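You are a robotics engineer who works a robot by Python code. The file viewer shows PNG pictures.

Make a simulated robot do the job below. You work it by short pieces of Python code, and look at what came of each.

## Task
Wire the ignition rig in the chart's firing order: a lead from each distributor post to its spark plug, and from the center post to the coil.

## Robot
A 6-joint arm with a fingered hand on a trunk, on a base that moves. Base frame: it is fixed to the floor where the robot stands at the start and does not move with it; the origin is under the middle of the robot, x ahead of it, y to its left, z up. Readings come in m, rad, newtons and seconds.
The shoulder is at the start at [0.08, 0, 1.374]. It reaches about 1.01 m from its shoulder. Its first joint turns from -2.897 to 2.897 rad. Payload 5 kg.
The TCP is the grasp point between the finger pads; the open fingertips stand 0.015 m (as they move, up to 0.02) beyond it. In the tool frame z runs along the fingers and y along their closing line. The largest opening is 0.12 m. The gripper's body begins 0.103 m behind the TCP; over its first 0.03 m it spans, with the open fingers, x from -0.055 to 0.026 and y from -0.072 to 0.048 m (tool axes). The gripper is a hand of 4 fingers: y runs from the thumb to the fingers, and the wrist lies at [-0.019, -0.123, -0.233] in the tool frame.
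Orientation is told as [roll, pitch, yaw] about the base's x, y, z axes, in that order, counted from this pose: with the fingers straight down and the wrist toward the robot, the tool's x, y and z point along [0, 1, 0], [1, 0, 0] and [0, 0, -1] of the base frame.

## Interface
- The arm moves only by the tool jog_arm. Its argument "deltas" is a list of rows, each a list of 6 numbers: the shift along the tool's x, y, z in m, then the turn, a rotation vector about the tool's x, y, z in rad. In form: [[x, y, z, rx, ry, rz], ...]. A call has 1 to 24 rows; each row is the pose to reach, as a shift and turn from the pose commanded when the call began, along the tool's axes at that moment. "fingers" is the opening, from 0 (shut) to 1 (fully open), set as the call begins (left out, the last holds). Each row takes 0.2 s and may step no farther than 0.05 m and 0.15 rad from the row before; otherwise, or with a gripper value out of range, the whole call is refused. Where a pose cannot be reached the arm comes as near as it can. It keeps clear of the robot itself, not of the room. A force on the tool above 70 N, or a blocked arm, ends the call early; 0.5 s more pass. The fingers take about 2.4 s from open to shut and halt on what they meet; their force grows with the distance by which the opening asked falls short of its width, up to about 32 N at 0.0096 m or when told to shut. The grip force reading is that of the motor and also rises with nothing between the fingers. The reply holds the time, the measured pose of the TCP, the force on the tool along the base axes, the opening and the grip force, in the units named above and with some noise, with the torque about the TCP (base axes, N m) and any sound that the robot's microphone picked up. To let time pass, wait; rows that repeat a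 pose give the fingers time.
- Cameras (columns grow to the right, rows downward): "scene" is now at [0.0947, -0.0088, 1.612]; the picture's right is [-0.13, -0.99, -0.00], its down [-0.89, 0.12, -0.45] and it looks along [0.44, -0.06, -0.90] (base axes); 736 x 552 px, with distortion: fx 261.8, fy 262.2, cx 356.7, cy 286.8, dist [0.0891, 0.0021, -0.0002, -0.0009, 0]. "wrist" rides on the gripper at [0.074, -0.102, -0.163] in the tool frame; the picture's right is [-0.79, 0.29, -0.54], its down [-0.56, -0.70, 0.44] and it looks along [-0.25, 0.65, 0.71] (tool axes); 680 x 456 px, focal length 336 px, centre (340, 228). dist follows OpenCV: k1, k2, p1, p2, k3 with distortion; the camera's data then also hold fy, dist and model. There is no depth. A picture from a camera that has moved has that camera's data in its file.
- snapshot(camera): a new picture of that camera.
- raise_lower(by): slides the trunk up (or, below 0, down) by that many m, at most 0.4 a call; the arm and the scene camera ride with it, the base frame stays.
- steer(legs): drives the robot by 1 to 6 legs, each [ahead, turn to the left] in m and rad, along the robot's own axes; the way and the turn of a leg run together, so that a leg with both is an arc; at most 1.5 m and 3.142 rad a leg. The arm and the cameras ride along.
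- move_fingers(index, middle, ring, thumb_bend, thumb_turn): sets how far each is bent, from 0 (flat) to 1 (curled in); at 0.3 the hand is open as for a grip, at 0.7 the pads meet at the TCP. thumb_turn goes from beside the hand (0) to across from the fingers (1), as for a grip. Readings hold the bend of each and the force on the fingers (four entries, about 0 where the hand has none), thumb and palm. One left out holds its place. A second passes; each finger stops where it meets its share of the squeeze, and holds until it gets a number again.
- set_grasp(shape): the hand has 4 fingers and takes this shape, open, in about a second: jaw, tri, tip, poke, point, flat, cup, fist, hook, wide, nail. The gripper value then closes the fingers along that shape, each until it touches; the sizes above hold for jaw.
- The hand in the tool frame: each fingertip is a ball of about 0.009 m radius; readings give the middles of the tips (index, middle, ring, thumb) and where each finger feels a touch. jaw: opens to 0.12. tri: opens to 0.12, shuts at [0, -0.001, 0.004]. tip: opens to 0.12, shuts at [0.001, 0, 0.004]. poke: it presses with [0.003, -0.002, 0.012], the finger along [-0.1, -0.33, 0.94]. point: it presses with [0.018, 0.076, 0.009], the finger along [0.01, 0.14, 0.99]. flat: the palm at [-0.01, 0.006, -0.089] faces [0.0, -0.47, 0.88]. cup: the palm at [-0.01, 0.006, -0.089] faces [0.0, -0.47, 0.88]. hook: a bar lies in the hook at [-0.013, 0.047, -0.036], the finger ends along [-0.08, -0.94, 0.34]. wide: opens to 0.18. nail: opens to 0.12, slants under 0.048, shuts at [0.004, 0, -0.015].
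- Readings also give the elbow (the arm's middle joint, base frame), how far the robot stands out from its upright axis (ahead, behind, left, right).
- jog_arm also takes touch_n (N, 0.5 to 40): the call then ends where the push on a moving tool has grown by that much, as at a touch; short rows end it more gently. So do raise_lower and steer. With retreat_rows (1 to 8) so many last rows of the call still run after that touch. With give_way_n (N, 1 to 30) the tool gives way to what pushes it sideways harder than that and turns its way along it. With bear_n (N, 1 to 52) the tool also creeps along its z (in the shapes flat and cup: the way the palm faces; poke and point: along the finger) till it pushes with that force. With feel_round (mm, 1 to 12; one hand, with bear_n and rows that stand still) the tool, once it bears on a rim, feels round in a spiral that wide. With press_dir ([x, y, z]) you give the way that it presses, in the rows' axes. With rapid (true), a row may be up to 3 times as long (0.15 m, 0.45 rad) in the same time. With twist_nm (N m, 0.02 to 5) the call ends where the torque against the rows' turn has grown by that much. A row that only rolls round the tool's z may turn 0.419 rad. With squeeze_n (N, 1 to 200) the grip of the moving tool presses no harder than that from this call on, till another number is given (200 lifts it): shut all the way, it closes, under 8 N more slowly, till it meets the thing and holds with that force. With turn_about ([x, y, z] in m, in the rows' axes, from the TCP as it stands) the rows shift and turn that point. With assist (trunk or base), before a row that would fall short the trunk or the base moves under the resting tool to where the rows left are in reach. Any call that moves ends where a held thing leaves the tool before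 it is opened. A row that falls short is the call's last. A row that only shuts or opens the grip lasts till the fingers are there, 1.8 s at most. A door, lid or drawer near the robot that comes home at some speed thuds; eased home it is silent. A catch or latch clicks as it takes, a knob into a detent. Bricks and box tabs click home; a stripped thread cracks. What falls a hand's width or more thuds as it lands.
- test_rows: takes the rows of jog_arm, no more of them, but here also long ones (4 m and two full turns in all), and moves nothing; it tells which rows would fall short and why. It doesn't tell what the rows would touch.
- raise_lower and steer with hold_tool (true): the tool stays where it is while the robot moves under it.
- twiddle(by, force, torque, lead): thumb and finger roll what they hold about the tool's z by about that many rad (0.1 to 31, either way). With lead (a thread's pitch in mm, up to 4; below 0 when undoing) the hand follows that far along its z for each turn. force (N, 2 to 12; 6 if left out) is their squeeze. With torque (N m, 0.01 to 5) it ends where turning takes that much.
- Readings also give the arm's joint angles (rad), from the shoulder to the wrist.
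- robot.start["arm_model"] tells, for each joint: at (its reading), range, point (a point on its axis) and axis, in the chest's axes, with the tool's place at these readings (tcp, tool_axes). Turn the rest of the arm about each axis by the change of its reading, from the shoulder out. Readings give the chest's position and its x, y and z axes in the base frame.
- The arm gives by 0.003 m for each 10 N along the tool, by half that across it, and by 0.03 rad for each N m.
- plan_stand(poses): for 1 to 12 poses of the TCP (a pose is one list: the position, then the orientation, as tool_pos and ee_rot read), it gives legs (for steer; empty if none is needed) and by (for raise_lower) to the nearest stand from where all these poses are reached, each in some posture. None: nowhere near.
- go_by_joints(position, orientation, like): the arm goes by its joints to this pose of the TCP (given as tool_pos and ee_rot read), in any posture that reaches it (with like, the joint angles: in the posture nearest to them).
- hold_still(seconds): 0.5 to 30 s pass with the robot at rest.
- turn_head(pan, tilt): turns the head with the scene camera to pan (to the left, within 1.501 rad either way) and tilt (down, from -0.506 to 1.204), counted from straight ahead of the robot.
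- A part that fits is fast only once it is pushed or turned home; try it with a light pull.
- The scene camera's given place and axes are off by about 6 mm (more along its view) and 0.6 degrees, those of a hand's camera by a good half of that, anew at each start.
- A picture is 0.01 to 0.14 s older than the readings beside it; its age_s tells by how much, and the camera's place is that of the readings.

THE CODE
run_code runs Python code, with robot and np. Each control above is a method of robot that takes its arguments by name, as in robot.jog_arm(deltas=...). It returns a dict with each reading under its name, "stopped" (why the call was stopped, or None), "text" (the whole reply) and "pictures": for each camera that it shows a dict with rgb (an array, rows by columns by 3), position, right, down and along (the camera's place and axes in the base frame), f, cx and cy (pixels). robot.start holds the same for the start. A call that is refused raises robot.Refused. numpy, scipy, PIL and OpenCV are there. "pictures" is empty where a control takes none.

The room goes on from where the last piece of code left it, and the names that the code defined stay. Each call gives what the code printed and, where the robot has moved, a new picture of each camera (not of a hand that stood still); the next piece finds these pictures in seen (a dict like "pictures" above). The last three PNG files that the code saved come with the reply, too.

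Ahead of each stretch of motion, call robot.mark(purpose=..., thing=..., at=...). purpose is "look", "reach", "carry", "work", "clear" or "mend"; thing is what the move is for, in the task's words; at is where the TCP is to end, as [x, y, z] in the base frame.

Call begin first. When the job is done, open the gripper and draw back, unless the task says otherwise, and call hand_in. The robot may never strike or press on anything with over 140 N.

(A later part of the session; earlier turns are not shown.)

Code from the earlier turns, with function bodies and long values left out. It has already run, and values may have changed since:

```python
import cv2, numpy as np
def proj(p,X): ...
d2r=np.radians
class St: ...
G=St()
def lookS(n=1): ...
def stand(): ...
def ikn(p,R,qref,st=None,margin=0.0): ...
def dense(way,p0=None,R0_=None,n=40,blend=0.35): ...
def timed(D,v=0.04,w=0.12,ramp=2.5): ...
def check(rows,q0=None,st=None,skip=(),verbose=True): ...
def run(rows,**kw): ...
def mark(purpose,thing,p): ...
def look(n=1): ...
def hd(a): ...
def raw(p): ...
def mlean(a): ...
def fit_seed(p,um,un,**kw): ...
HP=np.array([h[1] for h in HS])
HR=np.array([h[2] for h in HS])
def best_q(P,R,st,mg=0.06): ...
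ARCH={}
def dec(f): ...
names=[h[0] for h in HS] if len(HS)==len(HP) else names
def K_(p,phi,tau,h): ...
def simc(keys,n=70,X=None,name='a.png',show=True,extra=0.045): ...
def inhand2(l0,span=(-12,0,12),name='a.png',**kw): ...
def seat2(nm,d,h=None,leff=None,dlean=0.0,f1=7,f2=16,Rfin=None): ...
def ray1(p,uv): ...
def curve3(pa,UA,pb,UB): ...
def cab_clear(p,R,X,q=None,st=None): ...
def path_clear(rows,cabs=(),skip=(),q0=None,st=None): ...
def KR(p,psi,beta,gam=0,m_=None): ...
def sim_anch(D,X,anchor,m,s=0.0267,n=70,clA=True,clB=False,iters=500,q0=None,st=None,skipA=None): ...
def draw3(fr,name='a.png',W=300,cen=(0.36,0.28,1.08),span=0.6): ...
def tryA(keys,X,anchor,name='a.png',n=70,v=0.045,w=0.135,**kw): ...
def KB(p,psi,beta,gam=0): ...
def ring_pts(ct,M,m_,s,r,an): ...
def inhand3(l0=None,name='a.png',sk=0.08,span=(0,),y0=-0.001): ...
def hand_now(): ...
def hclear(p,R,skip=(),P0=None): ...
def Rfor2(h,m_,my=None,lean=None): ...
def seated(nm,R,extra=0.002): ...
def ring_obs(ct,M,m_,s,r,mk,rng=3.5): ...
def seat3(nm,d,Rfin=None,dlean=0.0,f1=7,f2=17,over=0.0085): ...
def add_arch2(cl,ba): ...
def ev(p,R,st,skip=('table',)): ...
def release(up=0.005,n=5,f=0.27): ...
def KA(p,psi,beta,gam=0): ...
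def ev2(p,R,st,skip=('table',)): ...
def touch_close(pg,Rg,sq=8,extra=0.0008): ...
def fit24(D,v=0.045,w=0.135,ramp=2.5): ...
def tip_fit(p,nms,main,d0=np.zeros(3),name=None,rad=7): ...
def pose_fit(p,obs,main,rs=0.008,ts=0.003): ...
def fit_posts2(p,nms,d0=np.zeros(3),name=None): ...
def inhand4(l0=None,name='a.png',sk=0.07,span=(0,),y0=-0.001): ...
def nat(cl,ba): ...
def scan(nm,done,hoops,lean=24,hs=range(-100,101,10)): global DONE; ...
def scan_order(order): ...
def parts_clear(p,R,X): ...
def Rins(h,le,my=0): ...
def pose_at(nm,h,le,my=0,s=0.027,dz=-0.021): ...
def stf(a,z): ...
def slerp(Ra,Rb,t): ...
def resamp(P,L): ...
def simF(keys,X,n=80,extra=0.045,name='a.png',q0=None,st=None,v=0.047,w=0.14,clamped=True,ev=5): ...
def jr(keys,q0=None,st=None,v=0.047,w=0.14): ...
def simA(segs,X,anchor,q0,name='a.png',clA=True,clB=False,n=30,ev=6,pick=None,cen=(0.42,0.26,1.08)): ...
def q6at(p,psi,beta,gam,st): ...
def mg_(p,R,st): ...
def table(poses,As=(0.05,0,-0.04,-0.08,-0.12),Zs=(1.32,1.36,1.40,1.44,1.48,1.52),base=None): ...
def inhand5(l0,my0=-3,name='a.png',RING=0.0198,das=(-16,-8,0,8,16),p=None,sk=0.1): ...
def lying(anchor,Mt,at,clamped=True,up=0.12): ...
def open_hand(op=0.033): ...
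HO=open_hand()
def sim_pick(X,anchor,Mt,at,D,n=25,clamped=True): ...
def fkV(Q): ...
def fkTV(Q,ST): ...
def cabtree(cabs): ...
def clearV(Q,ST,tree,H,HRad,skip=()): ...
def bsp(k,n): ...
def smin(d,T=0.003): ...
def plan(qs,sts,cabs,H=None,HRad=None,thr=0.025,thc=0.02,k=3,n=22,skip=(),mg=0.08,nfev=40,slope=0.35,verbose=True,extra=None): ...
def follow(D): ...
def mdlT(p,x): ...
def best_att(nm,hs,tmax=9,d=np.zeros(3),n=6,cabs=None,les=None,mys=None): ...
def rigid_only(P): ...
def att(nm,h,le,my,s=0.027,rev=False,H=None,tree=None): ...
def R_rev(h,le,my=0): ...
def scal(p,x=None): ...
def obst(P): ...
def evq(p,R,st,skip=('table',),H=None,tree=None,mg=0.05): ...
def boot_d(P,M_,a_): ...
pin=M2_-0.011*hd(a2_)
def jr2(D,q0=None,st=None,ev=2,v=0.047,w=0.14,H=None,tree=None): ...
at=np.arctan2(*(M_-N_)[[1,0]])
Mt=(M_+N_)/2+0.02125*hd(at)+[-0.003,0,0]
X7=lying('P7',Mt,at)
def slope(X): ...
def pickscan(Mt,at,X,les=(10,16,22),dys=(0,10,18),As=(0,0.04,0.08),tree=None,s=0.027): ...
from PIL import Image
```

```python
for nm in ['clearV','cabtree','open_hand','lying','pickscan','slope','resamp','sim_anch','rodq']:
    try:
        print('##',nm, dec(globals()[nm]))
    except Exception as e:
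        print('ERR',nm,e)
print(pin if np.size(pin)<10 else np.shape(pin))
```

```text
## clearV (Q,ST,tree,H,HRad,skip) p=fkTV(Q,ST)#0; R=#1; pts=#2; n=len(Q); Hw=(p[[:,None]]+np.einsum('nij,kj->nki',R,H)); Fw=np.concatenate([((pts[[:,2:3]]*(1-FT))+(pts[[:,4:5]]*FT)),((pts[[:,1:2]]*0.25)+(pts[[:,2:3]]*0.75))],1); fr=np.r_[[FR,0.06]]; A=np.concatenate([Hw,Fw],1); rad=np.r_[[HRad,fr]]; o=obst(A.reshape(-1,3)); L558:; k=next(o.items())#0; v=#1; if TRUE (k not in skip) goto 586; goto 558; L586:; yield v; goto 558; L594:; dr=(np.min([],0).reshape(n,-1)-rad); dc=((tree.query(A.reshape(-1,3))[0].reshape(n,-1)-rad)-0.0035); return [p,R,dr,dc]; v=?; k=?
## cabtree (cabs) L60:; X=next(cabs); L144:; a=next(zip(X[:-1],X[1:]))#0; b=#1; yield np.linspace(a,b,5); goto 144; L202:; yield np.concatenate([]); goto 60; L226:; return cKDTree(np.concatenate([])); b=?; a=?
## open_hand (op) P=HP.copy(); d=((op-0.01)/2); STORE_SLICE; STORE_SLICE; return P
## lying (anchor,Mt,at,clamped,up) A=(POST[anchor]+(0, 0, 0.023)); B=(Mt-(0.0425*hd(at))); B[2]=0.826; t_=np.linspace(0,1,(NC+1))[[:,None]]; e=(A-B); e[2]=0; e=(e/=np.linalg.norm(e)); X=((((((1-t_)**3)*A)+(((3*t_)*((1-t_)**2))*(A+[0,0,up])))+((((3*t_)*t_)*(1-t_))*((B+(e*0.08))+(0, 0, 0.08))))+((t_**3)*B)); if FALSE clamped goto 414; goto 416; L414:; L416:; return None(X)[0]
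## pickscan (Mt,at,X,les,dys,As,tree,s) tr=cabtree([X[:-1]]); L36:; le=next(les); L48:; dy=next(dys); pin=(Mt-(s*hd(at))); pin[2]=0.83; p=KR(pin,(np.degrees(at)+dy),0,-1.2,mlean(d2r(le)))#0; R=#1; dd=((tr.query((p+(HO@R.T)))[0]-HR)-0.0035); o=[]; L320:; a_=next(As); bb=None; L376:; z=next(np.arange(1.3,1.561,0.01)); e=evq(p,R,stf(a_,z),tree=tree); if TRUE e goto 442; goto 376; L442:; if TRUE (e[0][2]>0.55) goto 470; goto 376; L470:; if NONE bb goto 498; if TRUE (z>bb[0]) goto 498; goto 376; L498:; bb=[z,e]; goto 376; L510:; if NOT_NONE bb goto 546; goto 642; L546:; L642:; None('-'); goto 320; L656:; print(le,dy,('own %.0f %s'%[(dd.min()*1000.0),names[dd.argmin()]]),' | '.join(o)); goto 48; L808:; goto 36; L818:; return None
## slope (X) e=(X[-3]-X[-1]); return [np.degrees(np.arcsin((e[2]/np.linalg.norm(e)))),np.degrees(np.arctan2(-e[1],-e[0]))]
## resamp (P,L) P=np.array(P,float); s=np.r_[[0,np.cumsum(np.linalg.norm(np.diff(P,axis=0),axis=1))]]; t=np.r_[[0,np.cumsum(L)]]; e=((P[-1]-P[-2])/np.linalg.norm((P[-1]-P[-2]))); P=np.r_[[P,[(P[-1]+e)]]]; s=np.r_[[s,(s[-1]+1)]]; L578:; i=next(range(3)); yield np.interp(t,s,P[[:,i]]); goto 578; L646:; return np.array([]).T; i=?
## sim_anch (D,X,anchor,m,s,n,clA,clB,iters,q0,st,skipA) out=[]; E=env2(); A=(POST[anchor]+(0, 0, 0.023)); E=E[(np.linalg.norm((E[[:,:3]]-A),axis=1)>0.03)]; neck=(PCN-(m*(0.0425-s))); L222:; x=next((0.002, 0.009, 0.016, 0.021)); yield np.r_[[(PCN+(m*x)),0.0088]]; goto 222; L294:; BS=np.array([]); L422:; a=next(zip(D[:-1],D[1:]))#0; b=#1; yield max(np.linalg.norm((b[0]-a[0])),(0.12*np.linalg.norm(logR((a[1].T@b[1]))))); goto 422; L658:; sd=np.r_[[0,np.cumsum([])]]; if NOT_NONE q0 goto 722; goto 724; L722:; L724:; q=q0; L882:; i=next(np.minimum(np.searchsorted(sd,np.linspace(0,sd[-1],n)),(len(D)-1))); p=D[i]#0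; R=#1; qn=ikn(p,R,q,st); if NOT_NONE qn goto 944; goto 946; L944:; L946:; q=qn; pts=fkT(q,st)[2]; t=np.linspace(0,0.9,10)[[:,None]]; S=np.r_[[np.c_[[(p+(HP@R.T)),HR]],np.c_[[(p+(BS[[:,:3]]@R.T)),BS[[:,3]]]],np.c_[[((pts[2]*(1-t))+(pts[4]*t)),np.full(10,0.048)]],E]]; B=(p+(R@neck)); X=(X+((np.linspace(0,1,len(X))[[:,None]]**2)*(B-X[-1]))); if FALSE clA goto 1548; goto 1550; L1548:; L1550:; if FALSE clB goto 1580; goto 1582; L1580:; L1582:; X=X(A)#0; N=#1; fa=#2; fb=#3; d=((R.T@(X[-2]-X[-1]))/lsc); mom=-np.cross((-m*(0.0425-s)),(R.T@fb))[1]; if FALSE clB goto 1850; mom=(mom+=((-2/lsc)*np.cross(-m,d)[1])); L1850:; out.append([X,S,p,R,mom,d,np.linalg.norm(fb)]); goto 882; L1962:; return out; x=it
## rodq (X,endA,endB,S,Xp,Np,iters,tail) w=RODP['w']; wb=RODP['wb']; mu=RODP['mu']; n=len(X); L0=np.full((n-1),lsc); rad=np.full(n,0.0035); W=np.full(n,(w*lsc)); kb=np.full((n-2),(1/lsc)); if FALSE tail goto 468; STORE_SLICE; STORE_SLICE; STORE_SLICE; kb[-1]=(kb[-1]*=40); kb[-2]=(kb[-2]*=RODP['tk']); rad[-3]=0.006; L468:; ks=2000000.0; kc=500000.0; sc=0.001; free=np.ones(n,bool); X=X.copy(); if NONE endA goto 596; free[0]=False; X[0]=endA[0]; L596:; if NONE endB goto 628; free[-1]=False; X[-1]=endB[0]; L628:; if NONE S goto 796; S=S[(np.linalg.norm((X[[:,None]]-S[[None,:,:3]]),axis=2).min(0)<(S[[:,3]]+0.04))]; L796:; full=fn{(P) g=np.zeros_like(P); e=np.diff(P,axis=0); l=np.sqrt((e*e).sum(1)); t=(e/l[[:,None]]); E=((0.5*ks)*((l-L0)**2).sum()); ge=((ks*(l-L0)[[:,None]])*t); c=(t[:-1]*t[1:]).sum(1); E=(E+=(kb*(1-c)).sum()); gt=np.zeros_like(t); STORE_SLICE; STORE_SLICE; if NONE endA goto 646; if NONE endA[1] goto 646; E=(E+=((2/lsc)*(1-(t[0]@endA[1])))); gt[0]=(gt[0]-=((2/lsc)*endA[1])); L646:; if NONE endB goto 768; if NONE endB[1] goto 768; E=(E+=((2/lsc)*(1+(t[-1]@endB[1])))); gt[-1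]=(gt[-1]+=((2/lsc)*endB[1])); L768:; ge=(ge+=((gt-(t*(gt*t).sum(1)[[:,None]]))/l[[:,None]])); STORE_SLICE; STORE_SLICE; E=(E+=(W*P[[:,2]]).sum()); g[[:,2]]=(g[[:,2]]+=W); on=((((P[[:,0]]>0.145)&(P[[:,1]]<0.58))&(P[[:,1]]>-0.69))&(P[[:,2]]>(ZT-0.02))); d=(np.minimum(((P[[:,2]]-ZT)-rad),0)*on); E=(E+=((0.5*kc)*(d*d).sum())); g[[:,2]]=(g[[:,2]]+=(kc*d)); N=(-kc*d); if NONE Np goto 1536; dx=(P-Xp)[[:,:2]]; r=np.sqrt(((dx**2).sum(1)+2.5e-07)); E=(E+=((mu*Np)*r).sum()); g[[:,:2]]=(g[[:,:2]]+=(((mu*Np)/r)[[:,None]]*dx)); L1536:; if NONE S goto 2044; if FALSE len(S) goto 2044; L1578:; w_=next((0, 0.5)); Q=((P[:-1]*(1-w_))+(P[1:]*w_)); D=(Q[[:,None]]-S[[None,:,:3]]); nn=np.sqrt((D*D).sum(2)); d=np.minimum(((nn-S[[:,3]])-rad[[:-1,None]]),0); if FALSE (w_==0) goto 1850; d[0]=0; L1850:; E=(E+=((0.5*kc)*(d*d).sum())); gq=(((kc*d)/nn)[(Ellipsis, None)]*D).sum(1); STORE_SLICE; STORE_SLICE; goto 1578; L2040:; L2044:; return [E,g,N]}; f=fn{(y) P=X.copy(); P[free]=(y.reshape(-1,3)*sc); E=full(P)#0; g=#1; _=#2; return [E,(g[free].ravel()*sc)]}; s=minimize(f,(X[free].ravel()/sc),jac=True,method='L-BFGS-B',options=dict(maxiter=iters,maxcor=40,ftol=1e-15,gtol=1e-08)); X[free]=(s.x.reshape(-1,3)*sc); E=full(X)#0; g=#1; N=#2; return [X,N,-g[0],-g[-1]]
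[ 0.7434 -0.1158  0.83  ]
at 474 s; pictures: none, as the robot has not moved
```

```python
for nm in ['K1','K2','KEY2','KEY4','Mt','at','PCN','m','LE','LT','NC','DONE','POST','NAME','HR','QR','CAM_P']:
    try:
        v=globals()[nm]
        print('##',nm, v)
    except Exception as e:
        print('ERR',nm,e)
print(X7.round(3))
for nm in ['inhand5','fit_seed','fit_flat','fit_posts2','obst']:
    print('##',nm, dec(globals()[nm])[:1800])
```

```text
(array([0.68, 0.39, 1.2 ]), np.float64(2.443460952792061), np.float64(0.2617993877991494), np.float64(-0.2792526803190927)), (array([0.626, 0.425, 1.162]), np.float64(3.1590459461097367), np.float64(0.6283185307179586), np.float64(-0.9075712110370514)), (array([0.58 , 0.43 , 1.112]), np.float64(3.473205211468716), np.float64(0.8203047484373349), np.float64(-1.361356816555577)), (array([0.535, 0.415, 1.057]), np.float64(3.4382986264288293), np.float64(0.9773843811168246), np.float64(-1.5009831567151235)), (array([0.487, 0.39 , 1.001]), np.float64(3.2288591161895095), np.float64(1.1868238913561442), np.float64(-1.4311699866353502)), (array([0.4477, 0.3663, 0.9613]), np.float64(2.6179938779914944), np.float64(1.5707963267948966), np.float64(-0.8726646259971648))]
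## KEY4 [(array([0.6337, 0.0196, 0.83  ]), np.float64(1.6217056688958926), np.float64(-1.4716506618465443e-17), np.float64(-0.020943951023931956)), (array([0.648, 0.06 , 0.9  ]), np.float64(1.6580627893946132), np.float64(-0.06981317007977318), np.float64(0.0)), (array([0.68 , 0.21 , 1.055]), np.float64(1.7453292519943295), np.float64(-0.3839724354387525), np.float64(0.0)), (array([0.69 , 0.325, 1.195]), np.float64(1.9373154697137058), np.float64(-0.20943951023931956), np.float64(-0.06981317007977318)), (array([0.657, 0.382, 1.215]), np.float64(2.443460952792061), np.float64(0.33161255787892263), np.float64(-0.3665191429188092)), (array([0.598, 0.418, 1.18 ]), np.float64(3.1590459461097367), np.float64(0.6806784082777885), np.float64(-0.9773843811168246)), (array([0.543, 0.424, 1.125]), np.float64(3.473205211468716), np.float64(0.8377580409572782), np.float64(-1.3788101090755203)), (array([0.485, 0.412, 1.063]), np.float64(3.4382986264288293), np.float64(0.9773843811168246), np.float64(-1.5009831567151235)), (array([0.423, 0.39 , 1.003]), np.float64(3.246312408709453), np.float64(1.1693705988362009), np.float64(-1.413716694115407)), (array([0.3778, 0.3663, 0.9613]), np.float64(2.6179938779914944), np.float64(1.4486232791552935), np.float64(-0.8377580409572782))]
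## Mt [0.7808 0.4371 0.8283]
## at 0.6255067162808166
## PCN [ 0.004  -0.002  -0.0155]
## m [0.9511 0.     0.309 ]
## LE 18
## LT [0.0163 0.0163 0.0163 0.0163 0.0163 0.0163 0.0163 0.0163 0.0163 0.0163 0.0163 0.0163 0.0163 0.0163 0.0163 0.0163 0.0163 0.0163 0.0163 0.0163 0.0163 0.0163
 0.0163 0.0163 0.0213 0.0213]
## NC 24
## DONE {'D4', 'D5', 'P5', 'P3', 'P6', 'P7', 'D3', 'C', 'K'}
## POST {'C': array([0.3427, 0.208 , 0.9915]), 'K': array([0.4812, 0.1537, 0.9805]), 'D0': array([0.297, 0.208, 0.985]), 'D1': array([0.3104, 0.2403, 0.985 ]), 'D2': array([0.3427, 0.2537, 0.985 ]), 'D3': array([0.3751, 0.2403, 0.985 ]), 'D4': array([0.3885, 0.208 , 0.985 ]), 'D5': array([0.3751, 0.1756, 0.985 ]), 'D6': array([0.3428, 0.1622, 0.985 ]), 'D7': array([0.3104, 0.1756, 0.985 ]), 'P1': array([0.2378, 0.3664, 0.9083]), 'P2': array([0.2375, 0.0511, 0.9083]), 'P3': array([0.3078, 0.3664, 0.9083]), 'P4': array([0.3075, 0.051 , 0.9083]), 'P5': array([0.3778, 0.3663, 0.9083]), 'P6': array([0.3775, 0.0509, 0.9083]), 'P7': array([0.4477, 0.3663, 0.9083]), 'P8': array([0.4474, 0.0509, 0.9083])}
## NAME {'C': 'the center post', 'K': 'the coil', 'D0': 'the distributor post for plug 1', 'P1': 'spark plug 1', 'D1': 'the distributor post for plug 8', 'P2': 'spark plug 2', 'D2': 'the distributor post for plug 4', 'P3': 'spark plug 3', 'D3': 'the distributor post for plug 3', 'P4': 'spark plug 4', 'D4': 'the distributor post for plug 6', 'P5': 'spark plug 5', 'D5': 'the distributor post for plug 5', 'P6': 'spark plug 6', 'D6': 'the distributor post for plug 7', 'P7': 'spark plug 7', 'D7': 'the distributor post for plug 2', 'P8': 'spark plug 8'}
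## HR [0.009  0.0095 0.01   0.0105 0.0107 0.0108 0.011  0.0117 0.0123 0.013  0.0105 0.011  0.0115 0.012  0.0133 0.0147 0.016  0.0173 0.0187 0.02   0.009  0.0097
 0.0105 0.0107 0.011  0.0115 0.012  0.009  0.0097 0.0105 0.0107 0.011  0.0115 0.012  0.019  0.02   0.021  0.022  0.02   0.0213 0.0227 0.024  0.035  0.04
 0.045  0.0525 0.06   0.017  0.0148 0.0125 0.0103 0.008 ]
## QR [[-2.8623  2.8623]
 [-0.22    2.1642]
 [ 0.0349  2.5656]
 [-2.8623  2.8623]
 [-2.0071  2.0071]
 [-3.002   3.002 ]]
## CAM_P [ 0.0751 -0.1022 -0.1634]
[[0.448 0.366 0.931]
 [0.45  0.367 0.947]
 [0.458 0.368 0.962]
 [0.469 0.369 0.974]
 [0.482 0.372 0.982]
 [0.497 0.374 0.988]
 [0.513 0.376 0.99 ]
 [0.53  0.379 0.989]
 [0.545 0.381 0.987]
 [0.561 0.384 0.982]
 [0.576 0.386 0.975]
 [0.59  0.388 0.968]
 [0.604 0.39  0.959]
 [0.617 0.392 0.949]
 [0.63  0.394 0.939]
 [0.642 0.396 0.929]
 [0.654 0.398 0.918]
 [0.666 0.4   0.907]
 [0.678 0.402 0.895]
 [0.689 0.403 0.884]
 [0.701 0.405 0.872]
 [0.712 0.407 0.861]
 [0.724 0.409 0.849]
 [0.735 0.411 0.838]
 [0.746 0.412 0.826]]
## inhand5 (l0,my0,name,RING,das,p,sk) if TRUE p goto 76; L76:; p=G.W; tips=p['tips']; ct=camtool(); ct['rgb']=p['rgb']; th=tips[3]; mid=(((tips[0]+th)/2)+(0, -0.001, 0)); mid[0]=((0.5*mid[0])+0.00185); pose=fn{(x) mm=np.array([(np.cos(x[0])*np.cos(x[1])),np.sin(x[1]),(np.sin(x[0])*np.cos(x[1]))]); n=np.array([-np.sin(x[0]),0,np.cos(x[0])]); return [(((mid+[0,x[4],0])+(n*x[3]))+(mm*x[2])),mm]}; tu=proj(ct,th)[0]; mk=fn{(U) return (((np.linalg.norm((U-tu),axis=1)>25)&(U[[:,0]]<(tu[0]+28)))&!((U[[:,1]]>tu[1])&(U[[:,0]]>(tu[0]-24))))}; f=fn{(x) yield dict(BD,r=x[5],r2=x[5],rn=(x[5]*0.61)); return boot_outline(*[ct]+*pose(x),**)}; img=vimg(ct); sols=[]; sig=np.array([0.5,sk,0.006,0.002,0.0006,0.00012,0.00015]); L362:; l_=next([(l0-10),l0,(l0+10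)]); L390:; y_=next([(my0-6),my0,(my0+6)]); x=np.array([d2r(l_),d2r(y_),G.ih[2],-0.0015,0,0.00885,RING]); x0=x.copy(); x0[0]=d2r(l0); x0[1]=d2r(my0); L614:; rng=next((6, 3.5, 2.5, 2)); U=f(x)#0; N=#1; E=edges(img,U,N,rng,80)#0; ok=#1; ok=(ok&mk(U)); yield x[6]; yield x[5]; yield mk; yield max(rng,3); Er=_ro(*[ct]+*pose(x),**)#0; Nr=#1; okr=#2; okr=(okr&mk(Er)); res=fn{(y) yield y[6]; yield y[5]; yield ANG; return np.r_[[(((f(y)[0]-E)*N).sum(1)[ok]/0.4),(((proj(ct,ring_pts(*[ct]+*pose(y),**))-Er)*Nr).sum(1)[okr]/0.4),((y-x0)/sig)]]}; s=least_squares(res,x,loss='cauchy',x_scale=sig); x=s.x; goto 614; L898:; sols.append([(s.cost-(0.8*(ok.sum()+okr.sum()))),x,np.r_[[E[ok],Er[okr]]],ok.sum(),okr.sum()]); goto 390; L1152:; goto 362; L1162:; sols.sort(key=fn{(z) return z[0]}); _=sols[0]#0; x=#1; pts=#2; n1=#3; n2=#4; M=pose(x)#0; m_=#1; G.bM=M; G.bm=m_; G.ih=np.r_[[x[0],0,x[2],x[3],0,x[5]]]; L1560:; z=next(sols[:6]); yield [round(float(z[0]),1),np.degrees(z[1][:2]).round(0).tolist()]; goto 1560; L1730:; print(('in hand: lean %.1f m_y %.1f s %.4f off %.
## fit_seed (p,um,un) Mo=onz(p,um,ZB); Ne=onz(p,un,ZB); return fit_flat(*[[p],Mo,np.arctan2(*(Mo-Ne)[[1,0]],**),ZB],**map('zs',0.0002)+*kw)
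## fit_flat (ps,M,a,z,masks,zs,rngs,name) f=fn{(p,x) return boot_outline(p,np.array([x[0],x[1],x[3]]),hd(x[2]))}; x=fit_outline(ps,f,[M[0],M[1],a,z],[0.01,0.01,0.3,zs],masks,rngs)#0; sd=#1; dat=#2; q=#3; print('boot',x,('deg %.1f'%np.degrees(x[2])),'sd',sd,q); if FALSE name goto 524; U=f(ps[0],x)[0]; c=U.mean(0); zoom(ps[0],[(c[0]-50),(c[1]-40),(c[0]+50),(c[1]+40)],7,name,pts=U[dat[0][2]],lines=[proj(ps[0],np.array([[x[0],x[1],x[3]],(np.array([x[0],x[1],x[3]])-(0.07*hd(x[2])))]))],gain=1.5); L524:; return [np.array([x[0],x[1],x[3]]),x[2]]
## fit_posts2 (p,nms,d0,name) L54:; k=next(POST.items())#0; v=#1; MAP_ADD; goto 54; L100:; v.copy(); keep=k; k=it; v=map(); d=np.array(d0,float); L186:; it=next(range(3)); L204:; k=next(POST); POST[k]=(keep[k]+d); goto 204; L242:; BEFORE_WITH; f_=contextlib.redirect_stdout(io.StringIO()); if FALSE (it==2) goto 354; goto 356; L354:; L356:; if FALSE (it==0) goto 372; goto 374; L372:; L374:; dd=p(nms); None(None); L398:; d=(d+dd); goto 186; L412:; L428:; k=next(POST); POST[k]=keep[k]; goto 428; L460:; print('posts',(d*1000).round(1),f_.getvalue().strip()); return d; v=it
## obst (P) o=_obst0(P); o['chart']=box_d(P,(0.4925, -0.334, 0.9595),(0.004, 0.211, 0.151),CHR2); o['foot']=box_d(P,[0.514,-0.334,(ZT+0.004)],(0.096, 0.211, 0.005)); return o
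at 474 s; pictures: none, as the robot has not moved
```

```python
def pk(K):
    for k in K: print('  ',np.round(k[0],3),np.degrees(k[1:]).round(0))
for nm in ['K1','K2','KEY2']:
    print(nm); pk(globals()[nm])
for nm in ['Rb_','Atool','ang_of','simF','sim_free','draw3','parts_clear','_obst0','arch_clear','hand_now','R_for','Rins']:
    print('##',nm, dec(globals()[nm])[:1500])
print(names); print(HP.round(3))
```

```text
0.034 0.891] [93.  0. -1.]
   [0.755 0.085 0.97 ] [95. -8.  0.]
   [0.75 0.2  1.09] [100. -22.   0.]
   [0.722 0.33  1.195] [111. -13.  -3.]
   [0.68 0.39 1.2 ] [140.  15. -16.]
   [0.626 0.425 1.162] [181.  36. -52.]
   [0.58  0.43  1.112] [199.  47. -78.]
   [0.535 0.415 1.057] [197.  56. -86.]
   [0.487 0.39  1.001] [185.  68. -82.]
   [0.448 0.366 0.961] [150.  90. -50.]
## Rb_ (psi,beta,gam) m=((hd(psi)*np.cos(beta))+np.array([0,0,-np.sin(beta)])); f0=((-hd(psi)*np.sin(beta))+np.array([0,0,-np.cos(beta)])); f=(rv((-m*gam))@f0); return np.array([m,f,np.cross(f,m)]).T
## Atool (m) m=(m/np.linalg.norm(m)); f=(np.array((0, 0, 1.0))-(m*m[2])); f=(f/=np.linalg.norm(f)); return np.array([m,f,np.cross(f,m)]).T
## ang_of (R,m) B=(R@Atool(m)); mw=B[[:,0]]; psi=np.arctan2(mw[1],mw[0]); beta=np.arcsin(-mw[2]); B0=Rb_(psi,beta,0); v=logR((B@B0.T)); return [psi,beta,(-v@mw)]
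## simF (keys,X,n,extra,name,q0,st,v,w,clamped,ev) D=boot_path(keys,m,c,n=400); rows=timed(D,v=v,w=w); cc=path_clear(rows,q0=q0,st=st,skip=('table',)); if FALSE cc goto 396; Q=np.array(cc['qs']); print(('q2 min %.2f q3 min %.2f q6 min %.2f q7 %.2f..%.2f'%[Q[[:,1]].min(),Q[[:,2]].min(),Q[[:,4]].min(),Q[[:,5]].min(),Q[[:,5]].max()])); L396:; L454:; z=next(np.linspace(0,extra,30)); yield [(D[-1][0]-[0,0,z]),D[-1][1]]; goto 454; L506:; D2=(D+[]); o_=sim_free(D2,X,m,n=n,iters=600,clamped=clamped); L586:; o=next((o_[::ev]+[o_[-1]])); Xc=o[0]; d=(Xc[-1]-Xc[NC]); e=(Xc[NC]-Xc[0]); ob_=obst(Xc[2:]); k=min(fn{(.0) L10:; k=next(.0); if TRUE (k not in ('table',)) goto 30; goto 10; L30:; yield k; goto 10; L42:; return None}(ob_),key=fn{(k) return ob_[k].min()}); print((o[2]+(o[3]@PCN)).round(3),'tail',Xc[NC].round(3),('cable hd %.0f r %.3f'%[np.degrees(np.arctan2(e[1],e[0])),np.linalg.norm(e[:2])]),('boot hd %.0f slope %.0f'%[np.degrees(np.arctan2(d[1],d[0])),np.degrees(np.arcsin((-d[2]/0.0426)))]),('mom %.3g'%o[4]),k,round(ob_[k].min(),3)); goto 586; L1302:; L1388:; i=next([(n//5),((2*n)//5),((3*n)//5),((4*n)//5),(n-1)]); yield o_[i]; goto 1388; L1408:; draw2([],name); return [o_,rows]; z=?
## sim_free (D,X,m,s,n,clamped,iters,N) out=[]; E=env2(); neck=(PCN-(m*(0.0425-s))); L100:; x=next((0.002, 0.009, 0.016, 0.021)); yield np.r_[[(PCN+(m*x)),0.0088]]; goto 100; L170:; BS=np.array([]); L298:; a=next(zip(D[:-1],D[1:]))#0; b=#1; yield max(np.linalg.norm((b[0]-a[0])),(0.1*np.linalg.norm(logR((a[1].T@b[1]))))); goto 298; L532:; sd=np.r_[[0,np.cumsum([])]]; L714:; i=next(np.minimum(np.searchsorted(sd,np.linspace(0,sd[-1],n)),(len(D)-1))); p=D[i]#0; R=#1; S=np.r_[[np.c_[[(p+(HP@R.T)),HR]],np.c_[[(p+(BS[[:,:3]]@R.T)),BS[[:,3]]]],E]]; A=(p+(R@neck)); Xp=X; X=(X+(np.linspace(1,0,len(X))[[:,None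]]*(A-X[0]))); if FALSE clamped goto 1132; goto 1134; L1132:; L1134:; X=None(X)#0; N=#1; fa=#2; _=#3; mom=np.cross((-m*(0.0425-s)),((R.T@fa)*EI))[1]; out.append([X,S,p,R,-mom]); goto 714; L1318:; return out; x=?
## draw3 (fr,name,W,cen,span) sh=Image.new('RGB',[(W*len(fr)),(W*3)],(235, 235, 235)); D=ImageDraw.Draw(sh); k=(W/span); L170:; j=next(enumerate(fr))#0; UNPACK_EX; X=#1; S=it; p=?; R=?; _=?; L212:; row=next(enumerate((((0, -1, 0), (-1, 0, 0)), ((0, -1, 0), (0, 0, -1)), ((1, 0, 0), (0, 0, -1)))))#0; a=#1#0; b=#1; f=fn{(P) return [(((j*W)+(W/2))+(np.dot((P[:3]-np.array(cen)),a)*k)),(((row*W)+(W/2))+(np.dot((P[:3]-np.array(cen)),b)*k))]}; L258:; s=next(S); x=f(s)#0; y=#1; if FALSE ((j*W)<x) goto 334; if TRUE (x<((j+1)*W)) goto 332; goto 258; L332:; goto 340; L334:; goto 258; L340:; if FALSE ((row*W)<y) goto 390; if TRUE (y<((row+1)*W)) goto 388; goto 258; L388:; goto 396; L390:; goto 258; L396:; D.ellipse([(x-(s[3]*k)),(y-(s[3]*k)),(x+(s[3]*k)),(y+(s[3]*k))],outline=(120, 150, 130)); goto 258; L504:; L544:; P=next(X); yield f(P); goto 544; L570:; D.line([],fill=(230, 90, 20),width=3); D.line([[0,(row*W)],[(W*len(fr)),(row*W)]],fill=(0, 0, 0)); goto 212; L672:; D.line([[(j*W),0],[(j*W),(3*W)]],fill=(0, 0, 0)); goto 170; L744:; sh.save(name); return None; P=?
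## parts_clear (p,R,X) L80:; a=next(zip(X[:-1],X[1:]))#0; b=#1; yield np.linspace(a,b,4); goto 80; L138:; Xd=np.concatenate([]); d=((np.linalg.norm(((p+(HP@R.T))[[:,None]]-Xd[None]),axis=2)-HR[[:,None]])-0.0035).min(1); return [min(d),names[d.argmin()]]; b=?; a=?
## _obst0 (P) o=map(('table', 'table2', 'wall', 'chart', 'foot', 'board', 'cap', 'coil', 'can', 'railL', 'railR'):box_d(P,[0.492,-0.055,(ZT-0.03)],(0.35, 0.635, 0.03)),box_d(P,[0.492,1.3,(ZT-0.03)],(0.35, 0.6, 0.03)),(0.885-P[[:,0]]),box_d(P,(0.497, -0.325, 0.952),(0.008, 0.215, 0.153),Ry(np.arctan2(0.147,0.265))),box_d(P,[0.52,-0.325,ZT],(0.1, 0.215, 0.004)),box_d(P,[(RP['u0']+0.01),RP['v0'],(ZT+0.004)],(0.168, 0.228, 0.005)),cyl_d(P,POST['C'],0.066,ZT,(RP['zd']-0.033)),cyl_d(P,POST['K'],0.028,ZT,(POST['K'][2]-0.034)),(seg_d(P,(0.245, 0.209, 0.88),(0.27, 0.209, 0.88))-0.024),box_d(P,[RP['u0'],(RP['v0']+RP['hw']),(ZT+0.02)],(0.137, 0.018, 0.02)),box_d(P,[RP['u0'],(RP['v0']-RP['hw']),(ZT+0.02)],(0.137, 0.018, 0.02))); L718:; k=next(POST.items())#0; c=#1; if FALSE (k in DONE) goto 880; o[k]=np.minimum(cyl_d(P,c,0.009,ZT,(c[2]+0.014)),(seg_d(P,c,(c+(0, 0, 0.035)))-0.005)); goto 718; L880:; o[k]=np.minimum(np.minimum(cyl_d(P,c,0.0033,ZT,c[2]),cyl_d(P,c,0.0058,ZT,(c[2]-0.009))),cyl_d(P,c,0.009,ZT,(c[2]-0.019))); goto 718; L1098:; L1142:; k=next(EXTRA.items())#0; a_=#1#0; b_=#1; r_=#2; o[k]=(seg_d(P,a_,b_)-r_); goto 1142; L1198:; return o
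## arch_clear (q,st) p=fkT(q,st)#0; R=#1; pts=#2; t=np.linspace(0,1,7)[[:,None]]; P=np.r_[[(p+(HP@R.T)),((pts[2]*(1-t))+(pts[4]*t)),((pts[2]*0.8)+((pts[1]*0.2)*np.ones((1, 3))))]]; rad=np.r_[[HR,(0.065, 0.055, 0.05, 0.05, 0.05, 0.055, 0.06),0.06]]; L392:; k=next(ARCH.items())#0; X=#1; MAP_ADD; goto 392; L580:; round(float((np.linalg.norm((P[[:,None]]-X[None]),axis=2)-rad[[:,None]]).min()),3); X=map(); k=it; return k; k=?
## hand_now () P=HP.copy(); dI=(G.tips[0]-HP[0]); dT=(G.tips[3]-HP[10]); L180:; i=next(range(10)); P[i]=(P[i]+=(dI*max(0,(1-(i/9))))); goto 180; L252:; L278:; i=next(range(10)); P[(10+i)]=(P[(10+i)]+=(dT*max(0,(1-(i/9))))); goto 278; L356:; return P
## R_for (h,m) m=(m/np.linalg.norm(m)); f=(np.array((0, 0, 1.0))-(m*m[2])); f=(f/=np.linalg.norm(f)); A=np.array([m,f,np.cross(m,f)]).T; dn=np.array((0, 0, -1.0)); B=np.array([dn,hd(h),np.cross(dn,hd(h))]).T; return (B@A.T)
## Rins (h,le,my) return Rfor2(h,mlean(d2r(le)),my,le)
['idx', 'idx', 'idx', 'idx', 'idx', 'idx', 'idx', 'idx', 'idx', 'idx', 'thumb', 'thumb', 'thumb', 'thumb', 'thumb', 'thumb', 'thumb', 'thumb', 'thumb', 'thumb', 'mid', 'mid', 'mid', 'mid', 'mid', 'mid', 'mid', 'ring', 'ring', 'ring', 'ring', 'ring', 'ring', 'ring', 'palm', 'palm', 'palm', 'palm', 'palm', 'palm', 'palm', 'palm', 'flange', 'flange', 'flange', 'flange', 'flange', 'cam', 'cam', 'cam', 'cam', 'cam']
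[[ 0.005  0.012 -0.014]
 [ 0.006  0.018 -0.018]
 [ 0.007  0.024 -0.022]
 [ 0.008  0.03  -0.026]
 [ 0.009  0.034 -0.035]
 [ 0.01   0.039 -0.043]
 [ 0.011  0.043 -0.052]
 [ 0.013  0.041 -0.063]
 [ 0.014  0.038 -0.074]
 [ 0.016  0.036 -0.085]
 [ 0.003 -0.018 -0.016]
 [ 0.003 -0.025 -0.021]
 [ 0.003 -0.033 -0.026]
 [ 0.003 -0.04  -0.03 ]
 [ 0.003 -0.043 -0.042]
 [ 0.004 -0.047 -0.053]
 [ 0.004 -0.05  -0.065]
 [ 0.004 -0.045 -0.08 ]
 [ 0.004 -0.04  -0.095]
 [ 0.004 -0.035 -0.11 ]
 [-0.012 -0.003 -0.068]
 [-0.012 -0.002 -0.058]
 [-0.012  0.    -0.047]
 [-0.012  0.015 -0.045]
 [-0.012  0.03  -0.043]
 [-0.011  0.033 -0.064]
 [-0.01   0.036 -0.085]
 [-0.033 -0.005 -0.077]
 [-0.034 -0.002 -0.066]
 [-0.034  0.    -0.054]
 [-0.034  0.014 -0.051]
 [-0.034  0.028 -0.048]
 [-0.035  0.031 -0.068]
 [-0.036  0.034 -0.088]
 [ 0.008  0.02  -0.098]
 [ 0.007  0.003 -0.107]
 [ 0.005 -0.013 -0.116]
 [ 0.004 -0.03  -0.125]
 [-0.038  0.02  -0.098]
 [-0.037  0.003 -0.107]
 [-0.037 -0.013 -0.116]
 [-0.036 -0.03  -0.125]
 [-0.02  -0.057 -0.145]
 [-0.02  -0.075 -0.169]
 [-0.02  -0.093 -0.193]
 [-0.02  -0.108 -0.213]
 [-0.02  -0.123 -0.233]
 [ 0.077 -0.108 -0.17 ]
 [ 0.063 -0.101 -0.17 ]
 [ 0.048 -0.094 -0.17 ]
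 [ 0.034 -0.087 -0.17 ]
 [ 0.02  -0.08  -0.17 ]]
at 474 s; pictures: none, as the robot has not moved
```

```python
for nm in ['K1','K2']:
    print(nm); pk(globals()[nm])
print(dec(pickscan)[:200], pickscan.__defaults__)
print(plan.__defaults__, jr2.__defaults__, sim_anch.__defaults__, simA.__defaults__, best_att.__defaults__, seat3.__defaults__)
pickscan(Mt,at,X7,les=(10,16,22),dys=(0,10,18),As=(0,0.04,0.08,0.12))
print(slope(X7))
```

```text
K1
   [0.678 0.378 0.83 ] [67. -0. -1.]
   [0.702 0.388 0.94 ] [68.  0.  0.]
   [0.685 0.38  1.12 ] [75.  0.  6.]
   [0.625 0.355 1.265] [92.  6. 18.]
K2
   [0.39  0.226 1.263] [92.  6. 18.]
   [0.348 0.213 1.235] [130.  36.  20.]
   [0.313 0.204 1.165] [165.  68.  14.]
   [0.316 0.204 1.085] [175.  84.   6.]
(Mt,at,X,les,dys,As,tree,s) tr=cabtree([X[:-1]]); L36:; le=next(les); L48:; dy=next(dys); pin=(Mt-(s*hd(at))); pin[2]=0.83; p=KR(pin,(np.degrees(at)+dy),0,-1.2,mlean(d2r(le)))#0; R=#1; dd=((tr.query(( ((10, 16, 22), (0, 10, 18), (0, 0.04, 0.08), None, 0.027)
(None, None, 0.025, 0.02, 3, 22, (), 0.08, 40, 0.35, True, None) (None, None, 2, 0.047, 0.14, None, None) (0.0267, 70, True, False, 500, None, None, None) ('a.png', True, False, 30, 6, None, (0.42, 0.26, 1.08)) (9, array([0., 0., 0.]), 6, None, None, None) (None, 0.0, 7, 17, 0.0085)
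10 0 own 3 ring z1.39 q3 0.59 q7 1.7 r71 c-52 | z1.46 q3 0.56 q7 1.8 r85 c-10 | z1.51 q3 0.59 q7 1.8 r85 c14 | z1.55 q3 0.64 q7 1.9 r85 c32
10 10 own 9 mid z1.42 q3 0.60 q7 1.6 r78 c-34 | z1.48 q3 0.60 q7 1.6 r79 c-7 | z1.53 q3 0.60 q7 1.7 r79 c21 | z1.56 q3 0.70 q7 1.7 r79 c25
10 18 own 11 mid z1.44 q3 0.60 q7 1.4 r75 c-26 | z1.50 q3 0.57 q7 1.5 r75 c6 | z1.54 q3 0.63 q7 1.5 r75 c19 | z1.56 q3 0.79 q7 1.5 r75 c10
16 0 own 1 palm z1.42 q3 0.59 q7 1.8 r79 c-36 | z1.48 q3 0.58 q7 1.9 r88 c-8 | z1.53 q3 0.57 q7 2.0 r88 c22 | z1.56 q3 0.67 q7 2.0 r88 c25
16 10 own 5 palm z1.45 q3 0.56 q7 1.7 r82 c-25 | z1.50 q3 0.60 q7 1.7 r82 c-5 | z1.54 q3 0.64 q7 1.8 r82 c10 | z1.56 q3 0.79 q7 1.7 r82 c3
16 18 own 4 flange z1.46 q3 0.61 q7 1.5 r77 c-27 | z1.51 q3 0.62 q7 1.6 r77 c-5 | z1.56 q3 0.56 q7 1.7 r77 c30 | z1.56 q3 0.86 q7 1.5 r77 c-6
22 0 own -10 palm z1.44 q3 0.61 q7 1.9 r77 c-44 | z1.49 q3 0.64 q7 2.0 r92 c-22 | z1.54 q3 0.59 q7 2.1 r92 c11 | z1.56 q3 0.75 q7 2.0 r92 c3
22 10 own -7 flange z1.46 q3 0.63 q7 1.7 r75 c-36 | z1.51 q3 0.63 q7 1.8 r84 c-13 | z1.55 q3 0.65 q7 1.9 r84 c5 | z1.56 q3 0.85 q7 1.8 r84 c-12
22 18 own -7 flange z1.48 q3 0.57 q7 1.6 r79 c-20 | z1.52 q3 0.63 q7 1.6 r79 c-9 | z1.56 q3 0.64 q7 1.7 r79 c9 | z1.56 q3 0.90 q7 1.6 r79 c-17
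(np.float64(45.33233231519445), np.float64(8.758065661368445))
at 474 s; pictures: none, as the robot has not moved
```

```python
treeA=cabtree(list(ARCH.values()))
for le in (14,20,26):
  for h in (-20,-10,0,10,20,30,40,55,70):
    best=None
    for my in (-10,-5,0,5,10):
        p,R,b,cb=att('D6',h,le,my,s=0.027,rev=False,H=HP,tree=treeA)
        sc=min(b[0],0.01)+0.3*min(cb[0],0.01)-0.0001*abs(my)
        if best is None or sc>best[0]: best=(sc,my,b,cb,p,R)
    _,my,b,cb,p,R=best
    print(le,h,my,'rigid %.1f %s %s'%(b[0]*1e3,b[1],b[2]),'cab %.1f %s'%(cb[0]*1e3,cb[1]),' '.join('%2d'%min(99,100*mg_(p,R,stf(a,1.54))) if mg_(p,R,stf(a,1.54))>=0 else ' -' for a in (-0.1,-0.15,-0.2,-0.25,-0.3,-0.35)))
```

```text
14 -20 0 rigid -11.7 C idx cab -1.3 mid  -  -  -  -  6 19
14 -10 0 rigid -6.0 C idx cab 4.7 ring  -  -  -  -  6 18
14 0 0 rigid -2.6 D0 idx cab 11.0 ring  -  -  -  -  9 18
14 10 -10 rigid 2.5 C idx cab 15.2 idx  -  -  -  2  3  1
14 20 -10 rigid 6.2 D7 idx cab 19.7 idx  -  -  1  2  2  -
14 30 -10 rigid 2.9 D7 idx cab 24.3 idx  -  -  1  1  -  -
14 40 -10 rigid 0.2 D7 idx cab 25.8 thumb  -  -  -  -  -  -
14 55 -10 rigid -0.3 D7 idx cab 19.9 flange  -  -  -  -  -  5
14 70 -10 rigid 2.5 D7 idx cab -12.7 flange  -  -  -  1  -  -
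20 -20 0 rigid -11.8 C idx cab -2.5 mid  -  -  -  -  7 19
20 -10 0 rigid -5.9 C idx cab 2.4 ring  -  -  -  -  7 19
20 0 0 rigid -1.7 C idx cab 7.6 ring  -  -  -  - 10 22
20 10 -5 rigid 2.8 C idx cab 15.2 ring  -  -  -  5 15 26
20 20 -10 rigid 7.7 C idx cab 18.6 idx  -  -  4 13 20 18
20 30 -10 rigid 4.4 D7 idx cab 23.6 idx  -  5 13 15 15 12
20 40 -10 rigid 1.5 D7 idx cab 26.0 thumb  7  9 11 10  8  4
20 55 -10 rigid 0.9 D7 idx cab 16.3 flange  -  2  2  -  -  -
20 70 -10 rigid 2.9 D7 idx cab -16.3 flange  -  -  -  -  0  -
26 -20 10 rigid -8.9 C idx cab -7.3 ring  -  -  -  - 11 24
26 -10 0 rigid -6.0 C idx cab 1.4 ring  -  -  -  -  9 21
26 0 5 rigid -0.4 C idx cab 2.7 ring  -  -  -  3 14 25
26 10 0 rigid 3.8 C idx cab 9.7 ring  -  -  -  8 18 29
26 20 -5 rigid 7.0 D7 idx cab 16.4 ring  -  -  5 14 25 36
26 30 -10 rigid 5.7 D7 idx cab 22.4 idx  -  6 14 23 30 27
26 40 -10 rigid 2.8 D7 idx cab 26.1 thumb  9 16 23 23 22 18
26 55 -10 rigid 1.9 D7 idx cab 12.4 flange  -  4 13 11  7  -
26 70 -10 rigid 3.3 D7 idx cab -19.7 flange  -  -  -  -  -  -
at 474 s; pictures: none, as the robot has not moved
```

```python
LE=16; m=mlean(d2r(LE))
pin=Mt-0.027*hd(at); pin[2]=0.83
pg,Rg=KR(pin,np.degrees(at)+12,0,-1.2,m)
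st0=stand(); st1=stf(0.08,1.5416)
ph=pg+[0,0,0.05]
q1=best_q(ph,Rg,st1,0.03); print(q1, best_q(pg,Rg,st1,0.03))
# level withdrawal
zl=G.R[:,2].copy(); zl[2]=0; zl/=np.linalg.norm(zl)
pw=G.p-zl*0.03+[0.003,0,0.004]
qw=ikn(pw,G.R,G.q,st0); print(qw)
qm=best_q(ph+[-0.07,-0.0,0.07],Rg,st0,0.03); print(qm)
cabs=list(ARCH.values())+[X7]
res=plan([[qw,qm],[qm,q1]],[st0,st1],cabs,skip=(),verbose=3,thr=0.02,thc=0.025,k=3)
```

```text
[ 0.0115  0.4223  0.962  -0.6019 -0.9945  1.5525] [ 0.0115  0.5084  0.6565 -0.7068 -0.8199  1.7219]
[-0.6084  0.5112  0.4247 -1.2992 -1.7483  0.8741]
[-0.0498  0.4381  1.1457 -0.5661 -1.1947  1.4864]
0 [0.453 0.381 0.918] [-0.61  0.51  0.42 -1.3  -1.75  0.87] rigid 0.017 thumb cab 0.026 thumb
3 [0.47  0.393 0.912] [-0.57  0.48  0.6  -1.22 -1.7   0.85] rigid 0.021 thumb cab 0.031 thumb
6 [0.494 0.4   0.903] [-0.5   0.48  0.68 -1.14 -1.64  0.86] rigid 0.031 thumb cab 0.042 ring
9 [0.519 0.405 0.894] [-0.44  0.5   0.71 -1.06 -1.57  0.9 ] rigid 0.044 thumb cab 0.033 fore
12 [0.541 0.412 0.887] [-0.39  0.52  0.71 -0.99 -1.51  0.95] rigid 0.055 thumb cab 0.028 fore
15 [0.556 0.423 0.884] [-0.36  0.54  0.72 -0.94 -1.46  1.01] rigid 0.054 thumb cab 0.027 ring
18 [0.568 0.435 0.882] [-0.33  0.55  0.74 -0.89 -1.43  1.06] rigid 0.058 thumb cab 0.026 ring
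21 [0.58  0.444 0.883] [-0.3   0.54  0.8  -0.83 -1.39  1.1 ] rigid 0.064 thumb cab 0.025 ring
24 [0.615 0.463 0.883] [-0.3   0.54  0.8  -0.83 -1.39  1.1 ] rigid 0.064 thumb cab 0.028 fore
27 [0.65  0.482 0.883] [-0.3   0.54  0.8  -0.83 -1.39  1.1 ] rigid 0.064 thumb cab 0.030 fore
30 [0.673 0.474 0.88 ] [-0.25  0.54  0.8  -0.79 -1.34  1.15] rigid 0.062 thumb cab 0.028 fore
33 [0.695 0.466 0.878] [-0.19  0.55  0.79 -0.75 -1.29  1.21] rigid 0.060 thumb cab 0.027 fore
36 [0.715 0.457 0.875] [-0.14  0.55  0.8  -0.72 -1.24  1.28] rigid 0.059 thumb cab 0.026 fore
39 [0.732 0.447 0.872] [-0.1   0.54  0.81 -0.68 -1.18  1.34] rigid 0.056 idx cab 0.022 fore
42 [0.746 0.437 0.868] [-0.05  0.51  0.85 -0.65 -1.12  1.4 ] rigid 0.053 idx cab 0.016 fore
45 [0.756 0.428 0.865] [-0.02  0.47  0.9  -0.62 -1.06  1.47] rigid 0.050 idx cab 0.004 fore
48 [0.76  0.421 0.864] [ 0.01  0.42  0.96 -0.6  -0.99  1.55] rigid 0.049 idx cab -0.007 fore
at 474 s; pictures: none, as the robot has not moved
```

```python
ph=pg+[0,0,0.042]
q1=best_q(ph,Rg,st1,0.03)
pw=G.p-zl*0.028+[0.004,0,0.003]
qw=ikn(pw,G.R,G.q,st0)
res=plan([[qw,res[0][1][-1]],[res[0][1][-1],q1]],[st0,st1],cabs,skip=(),verbose=0,thr=0.025,thc=0.028,k=3)
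DA=dense([(pw,G.R.copy())],n=30)+res[0][0]
# smooth the corner
Pp=np.array([d[0] for d in DA])
rows=timed(dense([(pw,G.R.copy())],n=30),v=0.012,w=0.1,ramp=1.0)[:-1]+timed(res[0][0],v=0.03,w=0.11,ramp=1.2)
cc=check(rows,skip=())
for r_ in rows: print(r_[0].round(3),end=' ')
mark('clear','lead on spark plug 7',rows[-1][0])
r=run(rows,fingers=0.25)
print(G.p,G.F)
```

```text
rows 13 clear (-0.006, 'thumb', 'P7', 0) joint margin 0.26 max step 0.08 end q [-0.37  0.52  0.75 -0.95 -1.49  1.21]
[0.455 0.356 0.914] [0.455 0.365 0.915] [0.455 0.374 0.916] [0.457 0.383 0.916] [0.465 0.39  0.913] [0.475 0.396 0.911] [0.486 0.4   0.909] [0.498 0.405 0.906] [0.511 0.409 0.903] [0.525 0.415 0.899] [0.538 0.421 0.894] [0.551 0.428 0.889] [0.556 0.431 0.887] t 477.3 p [0.5544 0.4332 0.8854] F [-0.  -0.9 -0.4] w 0.0308 grip 0.0 stop None {}
[0.5544 0.4332 0.8854] [-0.0011 -0.922  -0.4   ]
at 477 s; pictures: scene, wrist
```

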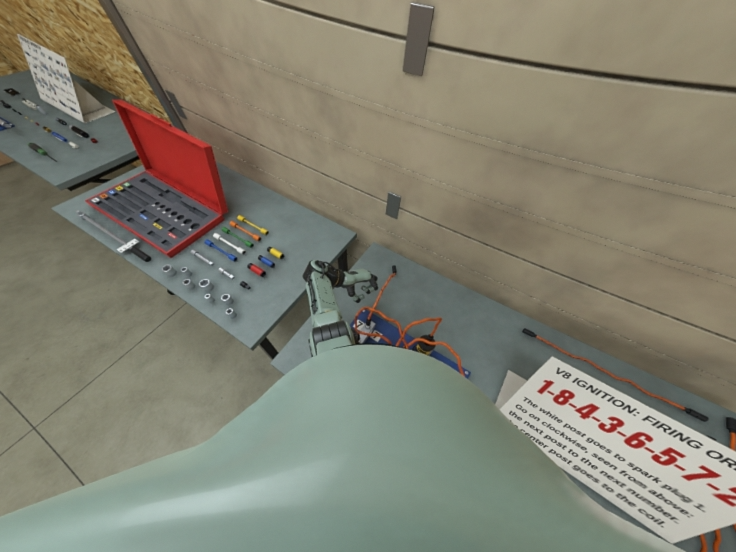

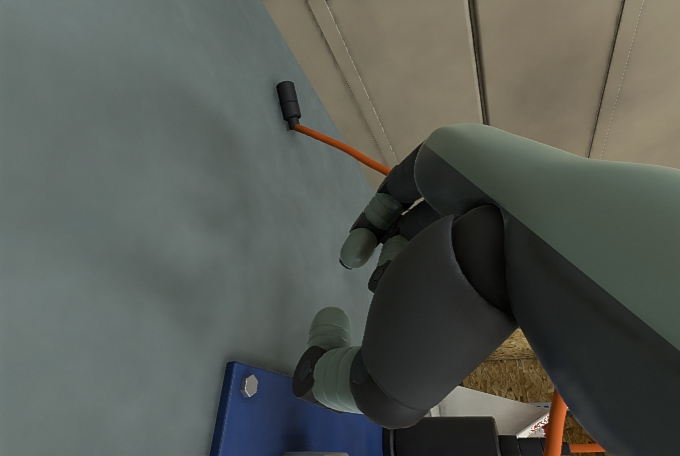

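```python
look(2)
M_,a_=fit_seed(raw(G.W),(285,84),(295,128))
print(M_,np.degrees(a_))
print(stand(), st1)
```

```text
boot [0.782  0.4374 0.6065 0.8284] deg 34.7 sd [0.0006 0.0004 0.0146 0.0002] (44, 0.28)
[0.782  0.4374 0.8284] 34.74737806770355
(np.float64(0.008560185215193509), np.float64(0.11530968402125462), np.float64(0.4975545149043812), np.float64(1.5416)) (np.float64(0.07892260020667599), np.float64(0.1532597085299418), np.float64(0.4973380675808858), 1.5416)
at 477 s; pictures: a.png
```

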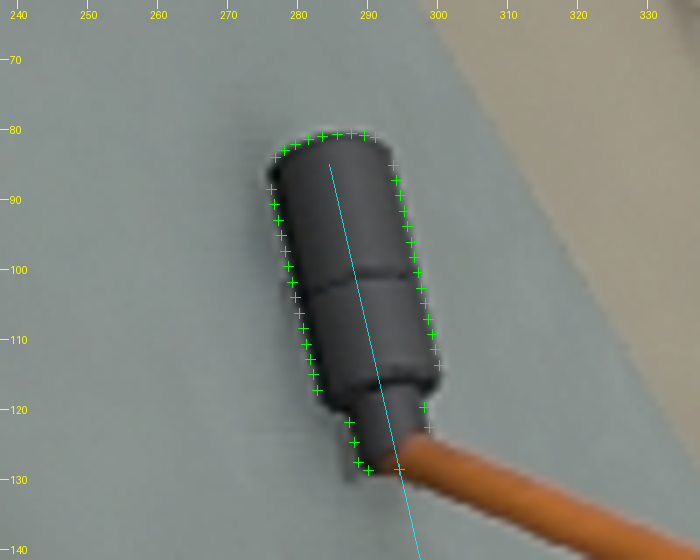

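```python
Mt,at=M_,a_
X7=lying('P7',Mt,at)
im=G.W['rgb'].copy()
import cv2
for u in proj(raw(G.W),X7): cv2.circle(im,(int(u[0]),int(u[1])),2,(0,255,0),-1)
Image.fromarray(im).save('w.png')
tr=cabtree([X7[:-1]])
for le in (10,13,16,19):
    for dy in (0,4,8,12):
        pin=Mt-0.027*hd(at); pin[2]=0.83
        p,R=KR(pin,np.degrees(at)+dy,0,-1.2,mlean(d2r(le)))
        dd=tr.query(p+HO@R.T)[0]-HR-0.0035
        nn=np.array(names)
        print(le,dy,{k:round(dd[nn==k].min()*1e3) for k in ('idx','thumb','mid','ring','palm','flange')}, evq(p,R,st1)[3:])
for le in (16,20,24,28):
  for my in (-5,0,5):
    o=[]
    for h in (5,10,15,20,25,30):
        p,R,b,cb=att('D6',h,le,my,s=0.027,rev=False,H=HP,tree=treeA)
        o.append('%d:%.1f%s'%(h,b[0]*1e3,b[1]))
    print(le,my,o)
```

```text
Traceback (most recent call last):
  File "code260", line 14, in <module>
    print(le,dy,{k:round(dd[nn==k].min()*1e3) for k in ('idx','thumb','mid','ring','palm','flange')}, evq(p,R,st1)[3:])
                                                                                                      ~~~~~~~~~~~~^^^^
TypeError: 'NoneType' object is not subscriptable
at 477 s; pictures: w.png
```

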